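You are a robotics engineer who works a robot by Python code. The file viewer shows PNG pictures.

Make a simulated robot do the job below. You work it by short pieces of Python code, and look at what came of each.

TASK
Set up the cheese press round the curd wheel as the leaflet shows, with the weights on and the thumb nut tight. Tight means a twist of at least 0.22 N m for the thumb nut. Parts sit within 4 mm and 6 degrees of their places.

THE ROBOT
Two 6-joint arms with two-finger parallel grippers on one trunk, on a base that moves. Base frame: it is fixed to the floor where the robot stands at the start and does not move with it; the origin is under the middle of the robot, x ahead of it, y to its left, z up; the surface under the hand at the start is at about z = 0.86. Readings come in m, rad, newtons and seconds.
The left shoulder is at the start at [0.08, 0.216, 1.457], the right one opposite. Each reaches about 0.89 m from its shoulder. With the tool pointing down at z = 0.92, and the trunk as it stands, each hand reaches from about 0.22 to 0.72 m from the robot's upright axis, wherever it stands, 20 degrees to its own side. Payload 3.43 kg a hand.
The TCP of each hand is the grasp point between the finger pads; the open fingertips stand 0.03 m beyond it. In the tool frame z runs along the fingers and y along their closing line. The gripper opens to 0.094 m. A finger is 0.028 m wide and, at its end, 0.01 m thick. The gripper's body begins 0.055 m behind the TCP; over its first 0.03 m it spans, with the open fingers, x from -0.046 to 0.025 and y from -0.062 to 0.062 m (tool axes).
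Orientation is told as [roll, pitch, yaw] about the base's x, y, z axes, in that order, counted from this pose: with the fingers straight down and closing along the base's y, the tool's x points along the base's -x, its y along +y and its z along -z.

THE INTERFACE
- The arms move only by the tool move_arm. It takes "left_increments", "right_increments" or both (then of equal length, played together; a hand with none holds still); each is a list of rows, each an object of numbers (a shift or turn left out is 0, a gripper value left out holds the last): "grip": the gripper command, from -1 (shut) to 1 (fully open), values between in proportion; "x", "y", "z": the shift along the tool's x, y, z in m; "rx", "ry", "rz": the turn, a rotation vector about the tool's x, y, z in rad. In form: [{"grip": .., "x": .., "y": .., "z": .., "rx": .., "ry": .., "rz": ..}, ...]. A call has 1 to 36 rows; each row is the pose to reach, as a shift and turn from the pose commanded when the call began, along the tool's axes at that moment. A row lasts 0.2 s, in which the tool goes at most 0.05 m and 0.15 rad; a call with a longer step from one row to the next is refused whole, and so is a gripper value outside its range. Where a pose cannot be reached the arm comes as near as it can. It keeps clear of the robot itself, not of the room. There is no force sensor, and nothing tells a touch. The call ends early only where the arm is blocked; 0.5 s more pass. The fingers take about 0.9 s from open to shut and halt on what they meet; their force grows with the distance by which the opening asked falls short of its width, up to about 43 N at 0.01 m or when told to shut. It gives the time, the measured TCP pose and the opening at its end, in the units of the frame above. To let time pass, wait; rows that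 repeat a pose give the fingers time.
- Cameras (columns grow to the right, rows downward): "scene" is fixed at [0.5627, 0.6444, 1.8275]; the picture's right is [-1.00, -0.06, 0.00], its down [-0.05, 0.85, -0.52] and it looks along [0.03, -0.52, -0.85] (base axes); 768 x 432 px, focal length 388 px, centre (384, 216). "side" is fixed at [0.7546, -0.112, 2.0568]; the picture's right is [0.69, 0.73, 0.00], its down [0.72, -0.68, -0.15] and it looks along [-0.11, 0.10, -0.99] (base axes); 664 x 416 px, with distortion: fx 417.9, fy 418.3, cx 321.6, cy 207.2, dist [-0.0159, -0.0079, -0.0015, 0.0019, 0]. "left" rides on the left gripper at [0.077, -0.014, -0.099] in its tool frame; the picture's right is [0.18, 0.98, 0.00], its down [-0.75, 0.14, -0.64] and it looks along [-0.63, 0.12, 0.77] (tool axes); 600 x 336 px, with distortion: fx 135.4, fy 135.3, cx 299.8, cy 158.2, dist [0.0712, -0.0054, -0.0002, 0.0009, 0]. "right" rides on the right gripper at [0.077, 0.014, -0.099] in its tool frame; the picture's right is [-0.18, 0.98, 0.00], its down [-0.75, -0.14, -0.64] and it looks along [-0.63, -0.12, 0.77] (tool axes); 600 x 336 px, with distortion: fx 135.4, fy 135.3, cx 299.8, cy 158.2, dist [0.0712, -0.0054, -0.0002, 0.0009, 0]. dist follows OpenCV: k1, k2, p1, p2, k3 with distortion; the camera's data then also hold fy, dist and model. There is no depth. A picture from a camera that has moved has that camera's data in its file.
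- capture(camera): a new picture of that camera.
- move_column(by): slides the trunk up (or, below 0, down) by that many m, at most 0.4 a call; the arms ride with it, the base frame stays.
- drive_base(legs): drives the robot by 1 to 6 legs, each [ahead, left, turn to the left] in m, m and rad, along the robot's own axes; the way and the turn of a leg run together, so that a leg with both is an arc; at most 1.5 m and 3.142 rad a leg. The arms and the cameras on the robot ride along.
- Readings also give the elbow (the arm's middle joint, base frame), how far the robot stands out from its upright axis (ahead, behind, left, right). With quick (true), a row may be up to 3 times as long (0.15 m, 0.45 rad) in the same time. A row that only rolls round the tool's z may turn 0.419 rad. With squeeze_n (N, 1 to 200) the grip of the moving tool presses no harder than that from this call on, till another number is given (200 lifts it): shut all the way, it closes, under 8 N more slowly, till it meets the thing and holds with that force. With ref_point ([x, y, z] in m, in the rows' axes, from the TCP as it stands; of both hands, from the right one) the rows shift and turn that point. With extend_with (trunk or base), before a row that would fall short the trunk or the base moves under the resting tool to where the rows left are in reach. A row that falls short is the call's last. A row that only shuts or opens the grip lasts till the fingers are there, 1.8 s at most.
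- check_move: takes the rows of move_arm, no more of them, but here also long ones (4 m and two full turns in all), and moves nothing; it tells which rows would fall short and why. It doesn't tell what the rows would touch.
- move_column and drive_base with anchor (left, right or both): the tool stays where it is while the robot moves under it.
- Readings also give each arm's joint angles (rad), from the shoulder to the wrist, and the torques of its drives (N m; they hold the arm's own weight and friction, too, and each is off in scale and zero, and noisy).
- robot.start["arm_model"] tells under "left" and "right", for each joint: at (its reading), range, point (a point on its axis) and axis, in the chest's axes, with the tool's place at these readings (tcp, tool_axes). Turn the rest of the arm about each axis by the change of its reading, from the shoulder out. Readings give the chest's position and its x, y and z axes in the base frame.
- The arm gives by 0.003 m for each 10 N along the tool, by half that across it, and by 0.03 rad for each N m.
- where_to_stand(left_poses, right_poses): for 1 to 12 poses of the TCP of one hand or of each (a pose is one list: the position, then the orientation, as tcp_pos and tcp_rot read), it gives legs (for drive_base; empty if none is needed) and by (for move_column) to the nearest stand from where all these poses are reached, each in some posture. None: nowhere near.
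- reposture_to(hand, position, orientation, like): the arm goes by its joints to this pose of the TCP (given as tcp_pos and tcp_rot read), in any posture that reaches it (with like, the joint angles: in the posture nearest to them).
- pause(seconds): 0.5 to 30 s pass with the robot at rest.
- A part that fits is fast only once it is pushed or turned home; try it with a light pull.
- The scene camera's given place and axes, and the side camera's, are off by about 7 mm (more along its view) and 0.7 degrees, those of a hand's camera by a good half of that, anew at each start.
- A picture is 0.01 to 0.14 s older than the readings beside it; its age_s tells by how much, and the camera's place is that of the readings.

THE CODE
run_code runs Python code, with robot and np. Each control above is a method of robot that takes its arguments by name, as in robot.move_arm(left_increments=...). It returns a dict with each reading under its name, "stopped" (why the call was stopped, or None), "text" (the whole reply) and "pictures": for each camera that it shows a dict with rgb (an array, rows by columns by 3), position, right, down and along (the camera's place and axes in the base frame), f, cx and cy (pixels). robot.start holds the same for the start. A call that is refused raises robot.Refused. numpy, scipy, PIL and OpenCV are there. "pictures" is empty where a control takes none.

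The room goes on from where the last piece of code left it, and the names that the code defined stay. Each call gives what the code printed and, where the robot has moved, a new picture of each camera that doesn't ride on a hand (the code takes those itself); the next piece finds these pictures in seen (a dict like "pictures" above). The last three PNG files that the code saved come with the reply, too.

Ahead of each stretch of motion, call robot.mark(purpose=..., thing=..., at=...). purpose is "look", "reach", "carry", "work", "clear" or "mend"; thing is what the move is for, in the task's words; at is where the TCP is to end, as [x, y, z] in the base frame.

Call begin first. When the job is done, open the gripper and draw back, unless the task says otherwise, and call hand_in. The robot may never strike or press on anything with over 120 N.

Request:
begin()

```text
The code runs in /workdir/runs/start0.
t: 0.0
left_tcp_pos: [0.5235, 0.1877, 1.0003]
left_tcp_rot: [0.001, 0.0, 0.0]
left_gripper_width: 0.094
left_joint angles: [-0.063, 0.279, 0.0, 1.682, 0.0, -1.962, 0.063]
left_joint torques: [-1.0, 14.9, 1.08, 8.73, 0.05, 0.03, 0.06]
left_elbow: [0.2111, 0.2069, 1.1149]
right_tcp_pos: [0.4847, -0.259, 1.0001]
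right_tcp_rot: [0.001, 0.0, 0.0]
right_gripper_width: 0.0938
right_joint angles: [0.106, 0.185, 0.0, 1.813, 0.0, -1.998, -0.106]
right_joint torques: [-0.1, 12.23, -1.63, 6.35, 0.01, 0.07, -0.09]
right_elbow: [0.1816, -0.2271, 1.1064]
trunk travel left (down, up): [-0.788, 0.052]
robot x, y, heading: [-0.0031, 0.0003, 0.002]
stands out: [0.568, 0.332, 0.304, 0.321]
chest position: [0.0002, -0.0003, 1.4565]
chest axes: [[1.0, 0.0, -0.0002], [0.0, 1.0, 0.0], [0.0002, 0.0, 1.0]]
at 0 s; pictures: scene, side
```

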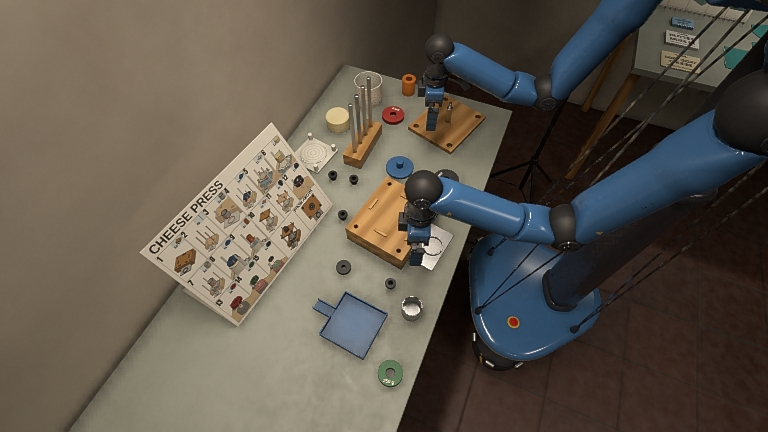

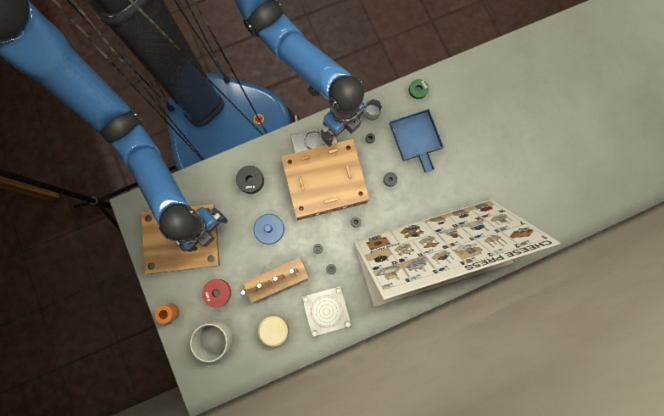

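```python
from PIL import Image
import cv2, os
print(os.getcwd())
print({k:v for k,v in robot.start.items() if k not in ('pictures','text')})
P={}
for c in ['scene','side','left','right']:
    r=robot.capture(camera=c)
    P[c]=r['pictures'][c]
    print(c,{k:v for k,v in P[c].items() if k!='rgb'})
def up(rgb,box,s,name):
    x0,y0,x1,y1=box
    im=Image.fromarray(rgb[y0:y1,x0:x1]).resize(((x1-x0)*s,(y1-y0)*s),Image.LANCZOS); im.save(name)
up(P['scene']['rgb'],(130,110,340,335),5,'a.png')
up(P['left']['rgb'],(0,0,600,336),2,'b.png')
up(P['right']['rgb'],(0,0,600,336),2,'c.png')
```

```text
/workdir/runs/start0
{'stopped': None, 't': 0.0, 'left_tcp_pos': [0.5235, 0.1877, 1.0003], 'left_tcp_rot': [0.001, 0.0, 0.0], 'left_gripper_width': 0.094, 'left_joint angles': [-0.063, 0.279, 0.0, 1.682, 0.0, -1.962, 0.063], 'left_joint torques': [-1.0, 14.9, 1.08, 8.73, 0.05, 0.03, 0.06], 'left_elbow': [0.2111, 0.2069, 1.1149], 'right_tcp_pos': [0.4847, -0.259, 1.0001], 'right_tcp_rot': [0.001, 0.0, 0.0], 'right_gripper_width': 0.0938, 'right_joint angles': [0.106, 0.185, 0.0, 1.813, 0.0, -1.998, -0.106], 'right_joint torques': [-0.1, 12.23, -1.63, 6.35, 0.01, 0.07, -0.09], 'right_elbow': [0.1816, -0.2271, 1.1064], 'trunk travel left (down, up)': [-0.788, 0.052], 'robot x, y, heading': [-0.0031, 0.0003, 0.002], 'stands out': [0.568, 0.332, 0.304, 0.321], 'chest position': [0.0002, -0.0003, 1.4565], 'chest axes': [[1.0, 0.0, -0.0002], [0.0, 1.0, 0.0], [0.0002, 0.0, 1.0]], 'arm_model': {'left': {'at': [-0.06353, 0.27855, 0.0, 1.68267, 0.0, -1.96123, 0.06353], 'range': [[-1.8675, 1.8675], [-1.15192, 2.16421], [0.0, 0.0], [0.03491, 2.56563], [-2.86234, 2.86234], [-2.00713, 2.00713], [-3.00197, 3.00197]], 'point': [[0.0796, 0.2157, 0.1021], [0.0797, 0.2157, 0.0002], [0.1095, 0.2138, -0.1043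], [0.2147, 0.2071, -0.338], [0.3226, 0.2002, -0.3335], [0.5218, 0.1875, -0.2513], [0.5219, 0.1875, -0.3213]], 'axis': [[-0.0002, 0.0, 1.0], [-0.0635, -0.998, 0.0], [0.0, 0.0, 0.0], [-0.0635, -0.998, 0.0], [-0.9228, 0.0587, -0.3808], [-0.0635, -0.998, 0.0], [-0.0003, 0.0, 1.0]], 'slides': [False, False, False, False, False, False, False], 'tcp': [0.5219, 0.1875, -0.4563], 'tool_axes': [[-1.0, 0.0, -0.0003], [0.0, 1.0, 0.0], [0.0003, 0.0, -1.0]]}, 'right': {'at': [0.10716, 0.18413, 0.0, 1.81392, 0.0, -1.99788, -0.10716], 'range': [[-1.8675, 1.8675], [-1.15192, 2.16421], [0.0, 0.0], [0.03491, 2.56563], [-2.86234, 2.86234], [-2.00713, 2.00713], [-3.00197, 3.00197]], 'point': [[0.0796, -0.2156, 0.1021], [0.0797, -0.2156, 0.0002], [0.0995, -0.2177, -0.1067], [0.1819, -0.2266, -0.3493], [0.2891, -0.2381, -0.3408], [0.4845, -0.2591, -0.2513], [0.4845, -0.2591, -0.3213]], 'axis': [[0.0002, 0.0, -1.0], [-0.1069, -0.9943, 0.0], [0.0, 0.0, 0.0], [-0.1069, -0.9943, 0.0], [0.9048, -0.0973, 0.4146], [-0.1069, -0.9943, 0.0], [0.0003, -0.0001, -1.0]], 'slides': [False, False, False, False, False, False, False], 'tcp': [0.4846, -0.2591, -0.4563], 'tool_axes': [[-1.0, 0.0, -0.0003], [0.0, 1.0, -0.0001], [0.0003, -0.0001, -1.0]]}}}
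scene {'position': array([0.5627, 0.6444, 1.8275]), 'right': array([-0.9985, -0.0556,  0.    ]), 'down': array([-0.0474,  0.8507, -0.5235]), 'along': array([ 0.0291, -0.5227, -0.852 ]), 'f': 387.9, 'cx': 384.0, 'cy': 216.0, 'age_s': 0.04}
side {'position': array([ 0.7546, -0.112 ,  2.0568]), 'right': array([0.6881, 0.7256, 0.    ]), 'down': array([ 0.7174, -0.6802, -0.1504]), 'along': array([-0.1092,  0.1035, -0.9886]), 'f': 417.9, 'cx': 321.6, 'cy': 207.2, 'fy': 418.3, 'dist': array([-0.0159, -0.0079, -0.0015,  0.0019,  0.    ]), 'model': 'radial', 'age_s': 0.046}
left {'position': array([0.4452, 0.172 , 1.0996]), 'right': array([-0.1857,  0.9826,  0.0016]), 'down': array([0.7539, 0.1414, 0.6416]), 'along': array([ 0.6302,  0.1203, -0.7671]), 'f': 135.4, 'cx': 299.8, 'cy': 158.2, 'fy': 135.3, 'dist': array([ 0.0712, -0.0054, -0.0002,  0.0009,  0.    ]), 'model': 'radial', 'age_s': 0.047}
right {'position': array([ 0.4078, -0.2456,  1.098 ]), 'right': array([0.1837, 0.983 , 0.0012]), 'down': array([ 0.7541, -0.1418,  0.6413]), 'along': array([ 0.6305, -0.1168, -0.7673]), 'f': 135.4, 'cx': 299.8, 'cy': 158.2, 'fy': 135.3, 'dist': array([ 0.0712, -0.0054, -0.0002,  0.0009,  0.    ]), 'model': 'radial', 'age_s': 0.034}
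at 0 s; pictures: a.png, b.png, c.png
```

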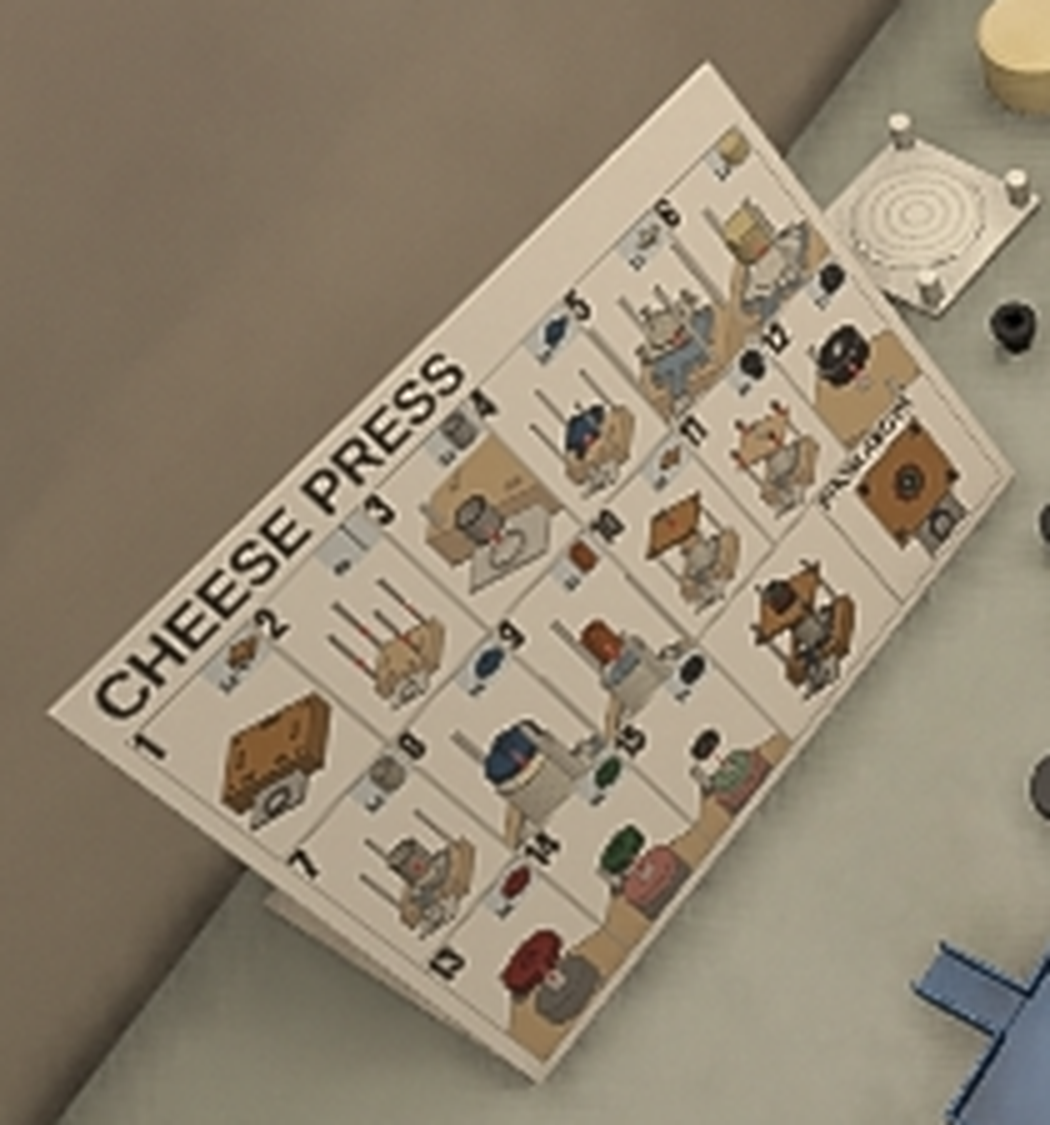

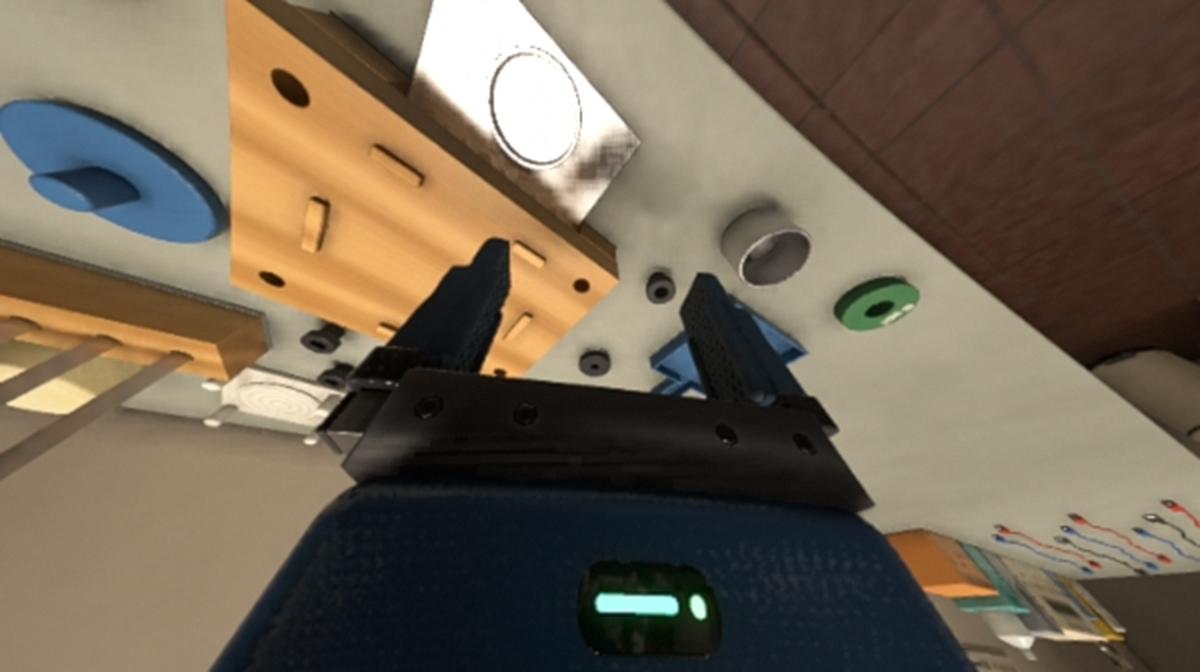

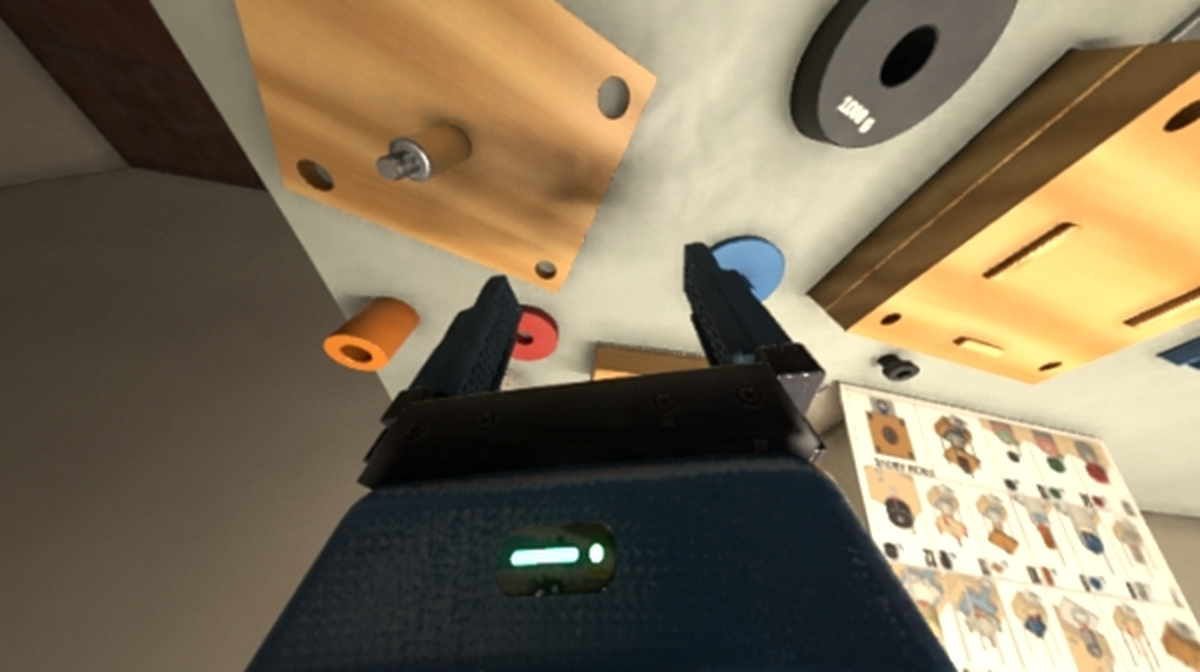

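```python
def rect(rgb,quad,W,H):
    M=cv2.getPerspectiveTransform(np.float32(quad),np.float32([[0,0],[W,0],[W,H],[0,H]]))
    return cv2.warpPerspective(rgb,M,(W,H),flags=cv2.INTER_CUBIC)
q=[(130+48/5,110+712/5),(130+707/5,110+60/5),(130+1015/5,110+470/5),(130+540/5,110+1082/5)]
q=[(x-.5,y-.5) for x,y in q]
L=rect(P['scene']['rgb'],q,1600,1100)
Image.fromarray(L).save('a.png')
up(P['side']['rgb'],(120,60,460,380),4,'b.png')
up(P['scene']['rgb'],(290,50,520,400),4,'c.png')
```

```text
at 0 s; pictures: a.png, b.png, c.png
```

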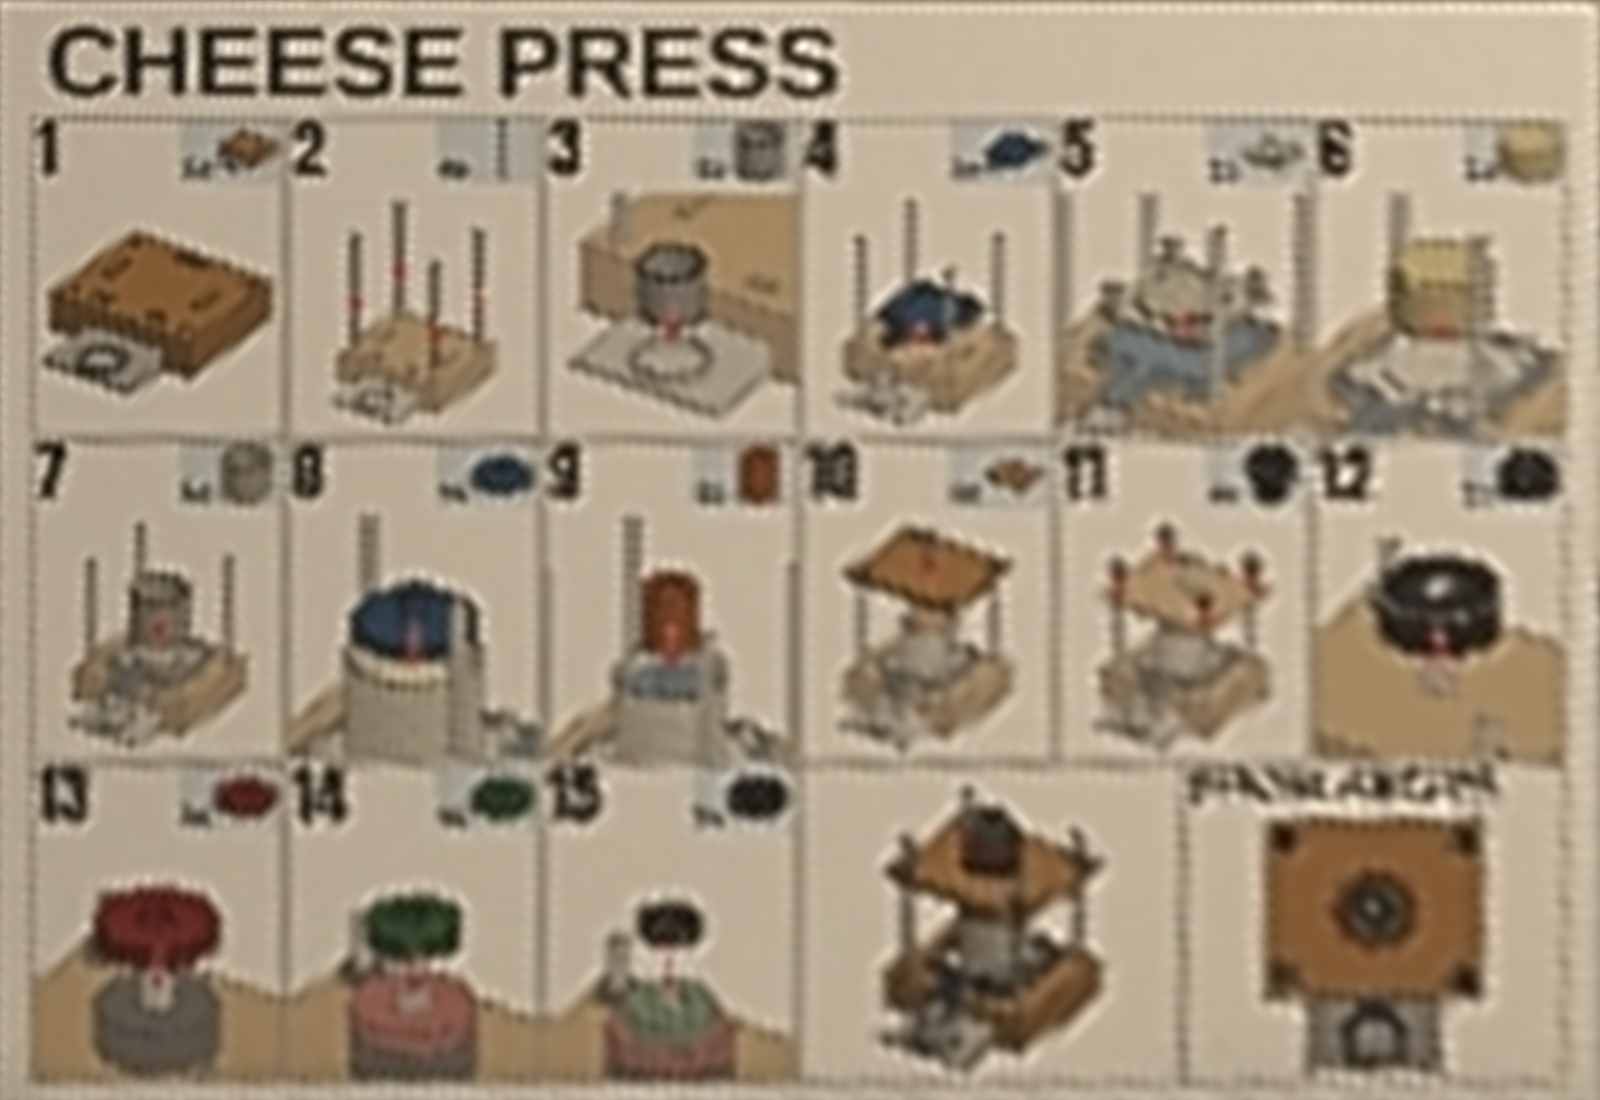

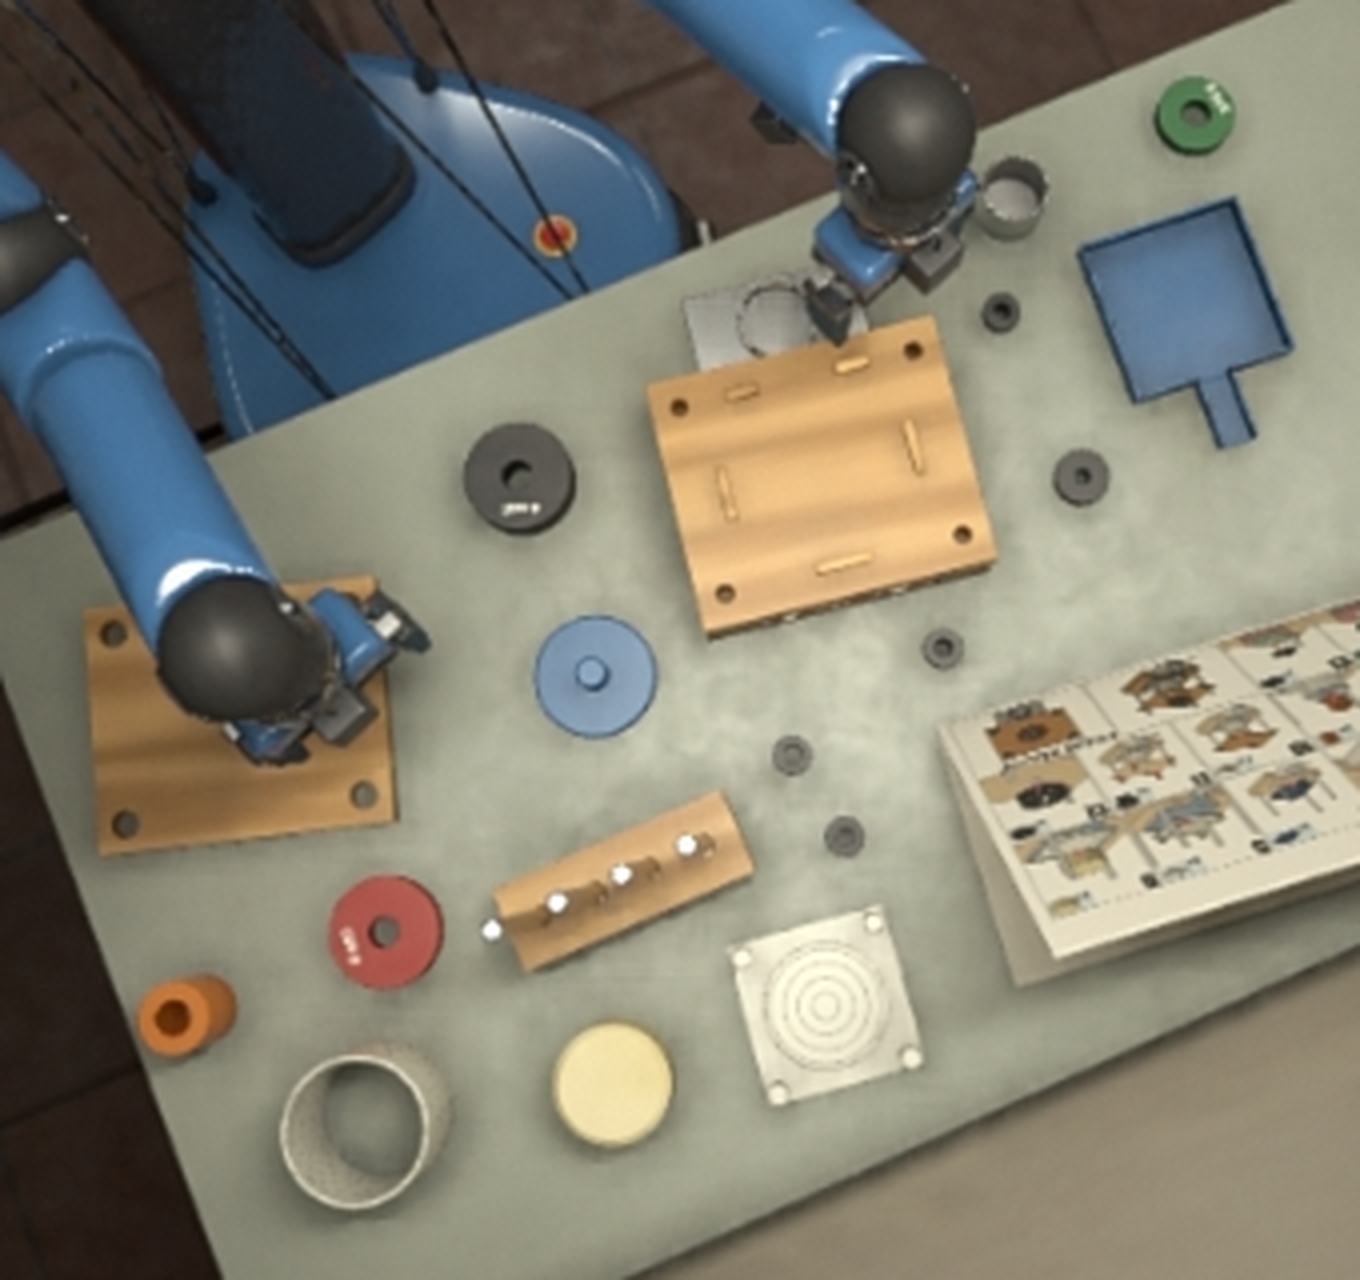

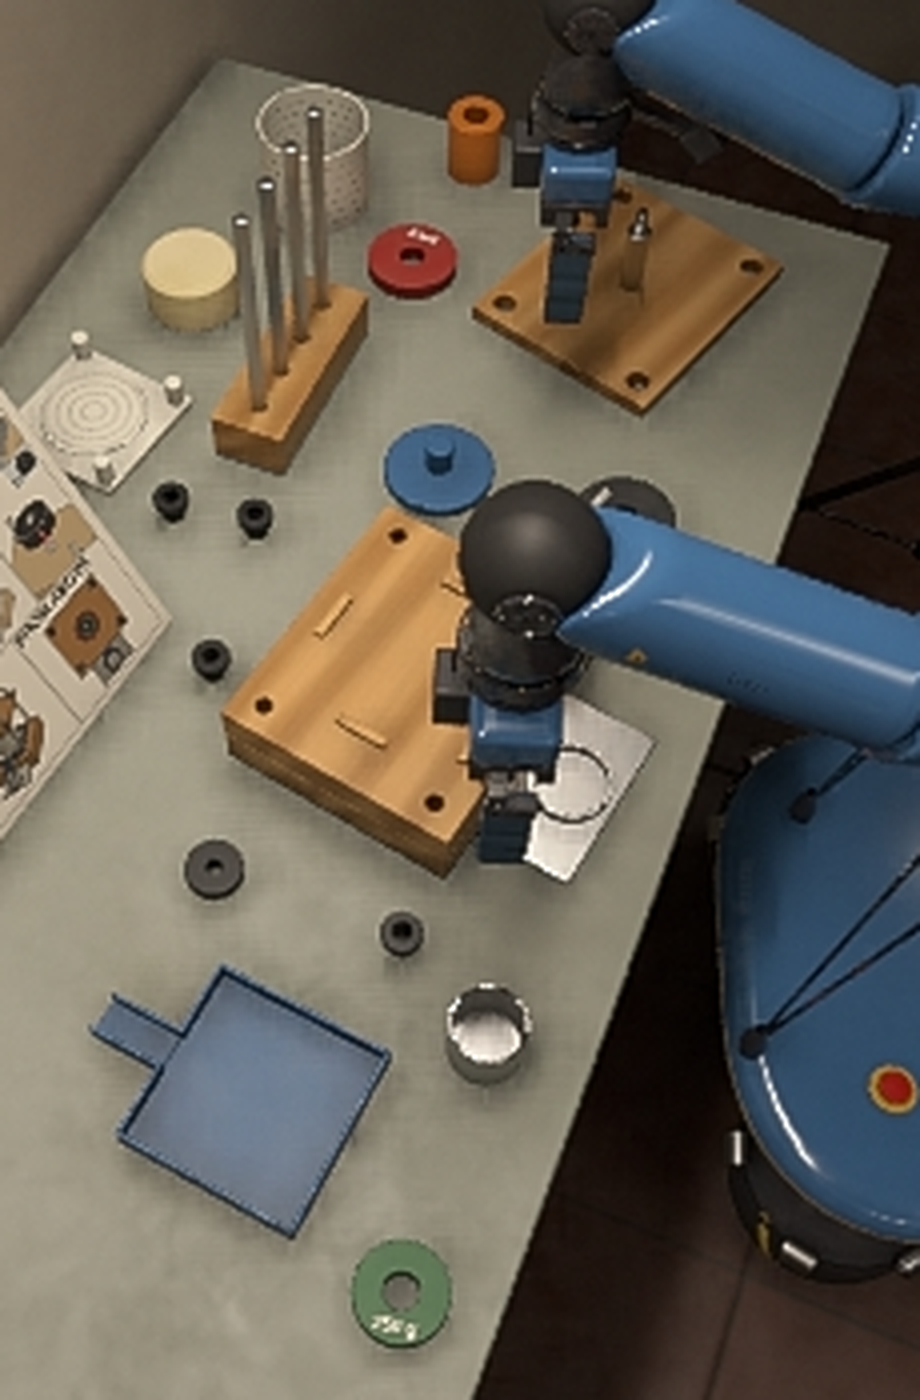

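```python
from scipy.spatial.transform import Rotation as Rot
from scipy.optimize import least_squares
from PIL import ImageDraw
np.set_printoptions(precision=4,suppress=True,linewidth=160)
def camR(c):
    R=np.array([c['right'],c['down'],c['along']],float)
    U,_,Vt=np.linalg.svd(R); return U@Vt
def proj(c,X):
    X=np.asarray(X,float); sh=X.shape[:-1]; X=X.reshape(-1,3)
    Y=(X-np.asarray(c['position']))@camR(c).T
    z=np.where(Y[:,2]>1e-4,Y[:,2],np.nan)
    x=Y[:,0]/z;y=Y[:,1]/z
    if 'dist' in c:
        k1,k2,p1,p2,k3=c['dist']; r2=x*x+y*y
        r2=np.where(r2<9,r2,np.nan)
        g=1+k1*r2+k2*r2*r2+k3*r2**3
        x,y=x*g+2*p1*x*y+p2*(r2+2*x*x), y*g+p1*(r2+2*y*y)+2*p2*x*y
    return np.stack([c['f']*x+c['cx'],c.get('fy',c['f'])*y+c['cy']],-1).reshape(sh+(2,))
def ray(c,uv):
    uv=np.asarray(uv,float).reshape(-1,2)
    xd=(uv[:,0]-c['cx'])/c['f'];yd=(uv[:,1]-c['cy'])/c.get('fy',c['f'])
    x,y=xd.copy(),yd.copy()
    if 'dist' in c:
        k1,k2,p1,p2,k3=c['dist']
        for _ in range(40):
            r2=x*x+y*y; g=1+k1*r2+k2*r2*r2+k3*r2**3
            x,y=(xd-2*p1*x*y-p2*(r2+2*x*x))/g,(yd-p1*(r2+2*y*y)-2*p2*x*y)/g
    d=np.stack([x,y,np.ones_like(x)],-1)@camR(c)
    return d/np.linalg.norm(d,axis=1,keepdims=True)
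def onz(c,uv,z):
    d=ray(c,uv); p=np.asarray(c['position'])
    return np.squeeze(p+d*((z-p[2])/d[:,2])[:,None])
def tri(obs):
    A=np.zeros((3,3));b=np.zeros(3)
    for c,uv in obs:
        d=ray(c,uv)[0];M=np.eye(3)-np.outer(d,d);A+=M;b+=M@np.asarray(c['position'])
    X=np.linalg.solve(A,b)
    return X,[np.round(proj(c,X)-uv,1) for c,uv in obs]
def ortho(c,z,xr,yr,res=0.001,grid=0.05):
    # up = +x, left = +y
    xs=np.arange(xr[1],xr[0],-res);ys=np.arange(yr[1],yr[0],-res)
    Y,X=np.meshgrid(ys,xs)
    uv=np.nan_to_num(proj(c,np.stack([X,Y,np.full_like(X,z)],-1)),nan=-100).astype(np.float32)
    im=Image.fromarray(cv2.remap(c['rgb'],uv[...,0],uv[...,1],cv2.INTER_CUBIC))
    if grid:
        d=ImageDraw.Draw(im)
        for x in np.arange(np.ceil(xr[0]/grid)*grid,xr[1],grid):
            d.text((2,(xr[1]-x)/res-5),'%.2f'%x,fill=(255,0,0))
            for y in np.arange(np.ceil(yr[0]/grid)*grid,yr[1],grid):
                u,v=(yr[1]-y)/res,(xr[1]-x)/res
                d.line([u-3,v,u+3,v],fill=(255,0,0));d.line([u,v-3,u,v+3],fill=(255,0,0))
        for y in np.arange(np.ceil(yr[0]/grid)*grid,yr[1],grid):
            d.text(((yr[1]-y)/res-12,2),'%.2f'%y,fill=(255,0,0))
    return im
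ortho(P['side'],0.86,(0.25,1.1),(-0.6,0.65),0.0008).save('a.png')
ortho(P['scene'],0.86,(0.25,1.1),(-0.6,0.65),0.0008).save('b.png')
Image.fromarray(rect(P['side']['rgb'],[(560,243.5),(384,299),(354.5,240),(492,199)],1500,1000)).save('c.png')
```

```text
at 0 s; pictures: a.png, b.png, c.png
```

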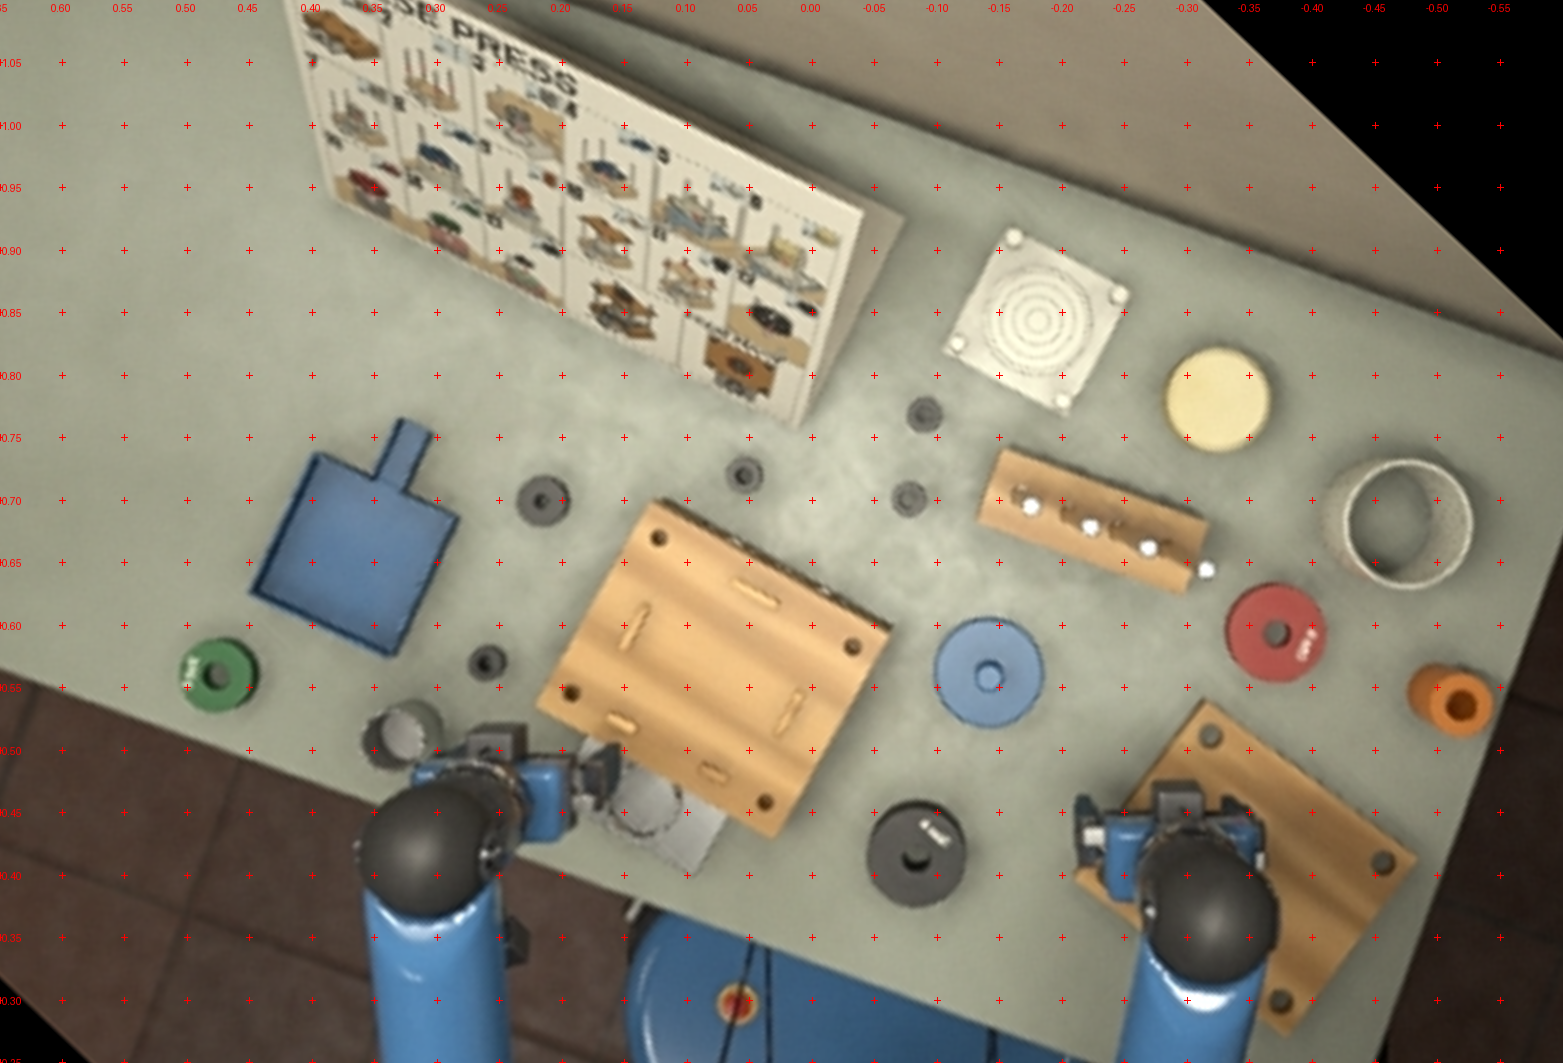

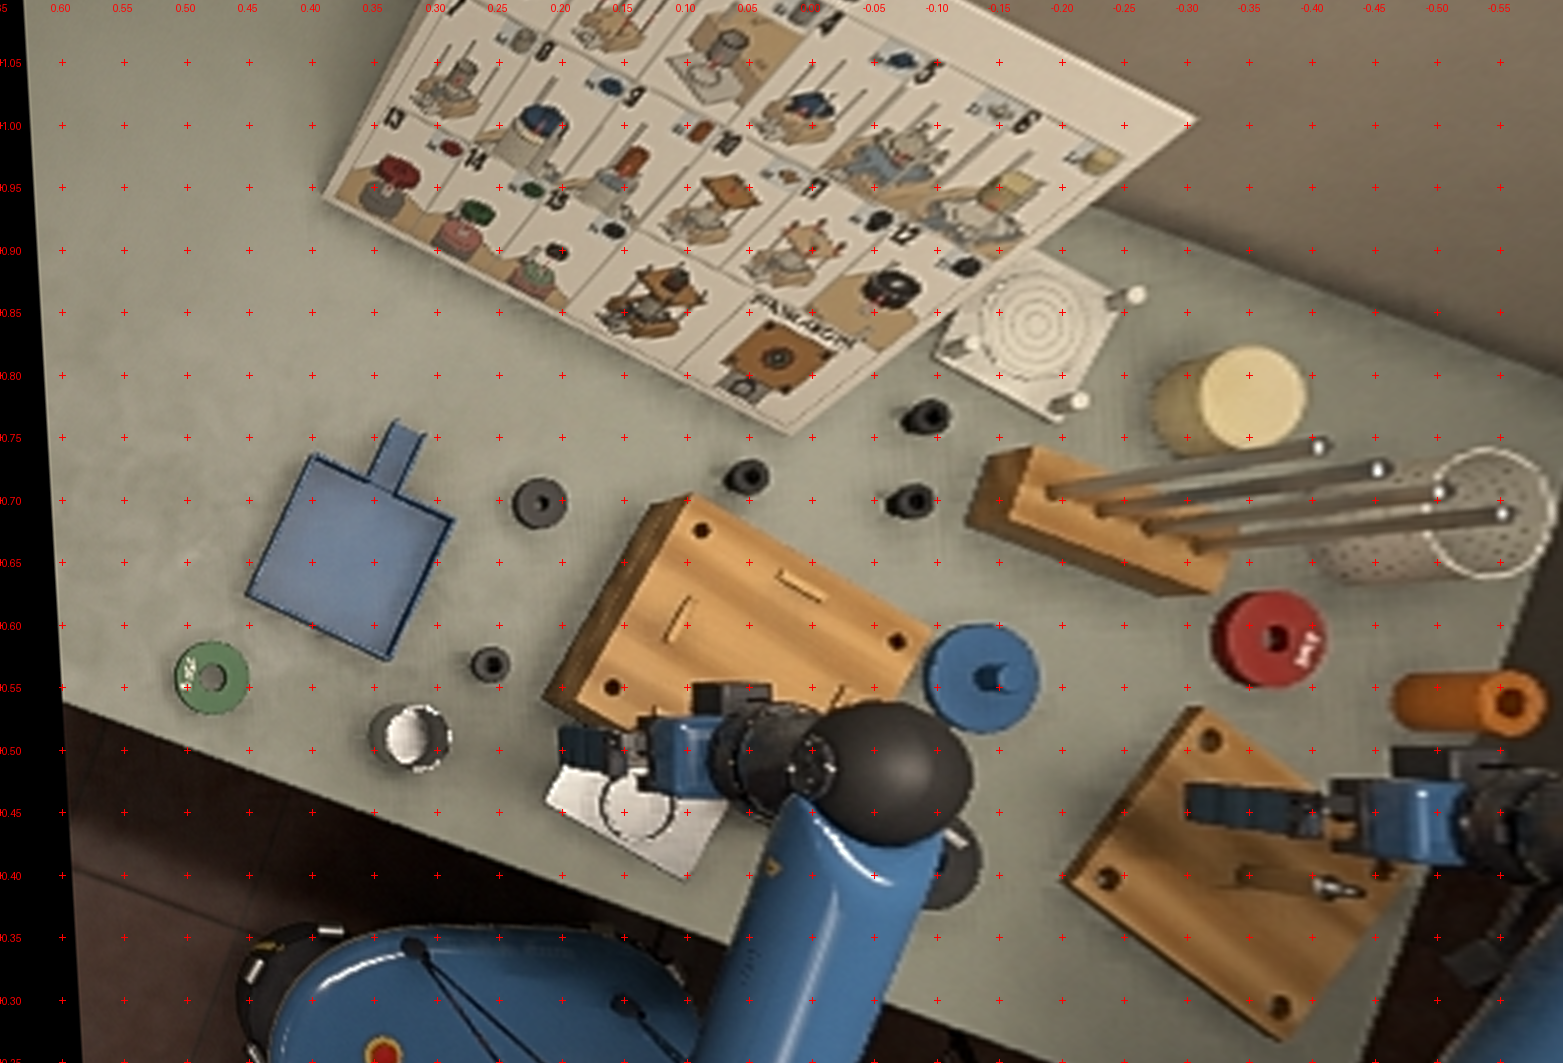

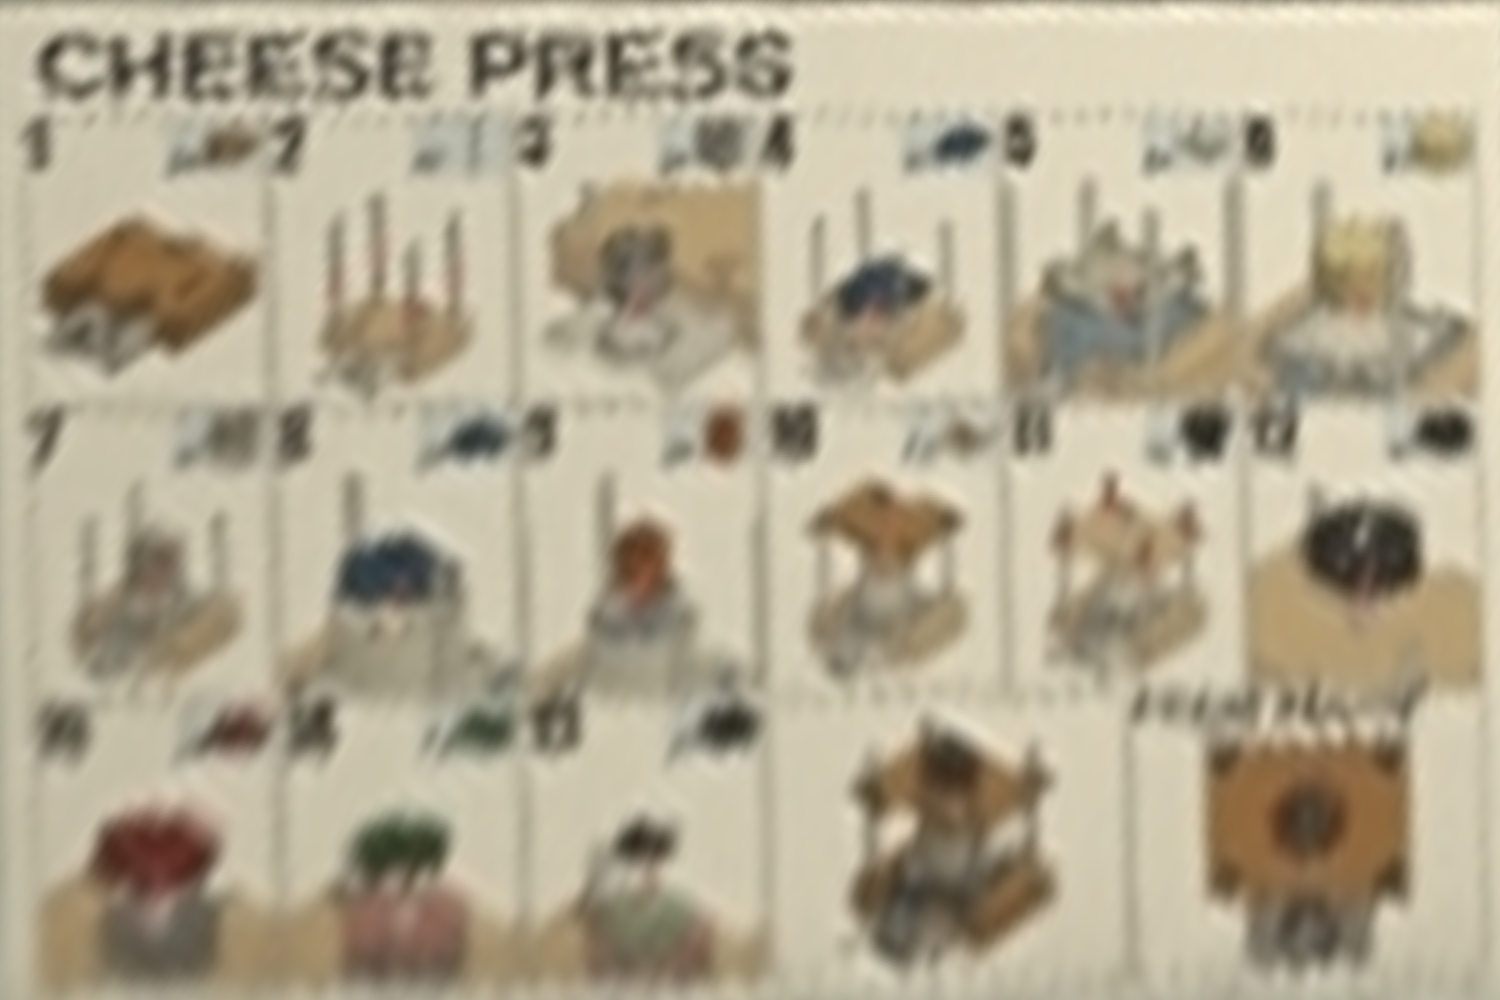

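```python
ortho(P['left'],0.86,(0.25,1.1),(-0.6,0.65),0.0008).save('a.png')
ortho(P['right'],0.86,(0.25,1.1),(-0.6,0.65),0.0008).save('b.png')
def zoom(c,box,s,name=None,step=10,marks=None):
    x0,y0,x1,y1=[int(v) for v in box]
    rgb=c['rgb'] if isinstance(c,dict) else c
    im=Image.fromarray(rgb).crop((x0,y0,x1,y1)).resize(((x1-x0)*s,(y1-y0)*s),Image.BICUBIC)
    d=ImageDraw.Draw(im)
    if step:
        for x in range(-(-x0//step)*step,x1,step):
            u=(x-x0+.5)*s; d.line([u,0,u,6],fill=(255,0,0)); d.text((u-8,7),str(x),fill=(255,0,0))
        for y in range(-(-y0//step)*step,y1,step):
            v=(y-y0+.5)*s; d.line([0,v,6,v],fill=(255,0,0)); d.text((8,v-5),str(y),fill=(255,0,0))
    if marks is not None:
        for m in np.asarray(marks).reshape(-1,2):
            if np.all(np.isfinite(m)):
                u=(m[0]-x0+.5)*s;v=(m[1]-y0+.5)*s
                d.ellipse([u-1,v-1,u+1,v+1],fill=(255,0,255))
    if name: im.save(name)
    return im
zoom(P['scene'],(290,60,420,230),8,'c.png')
```

```text
at 0 s; pictures: a.png, b.png, c.png
```

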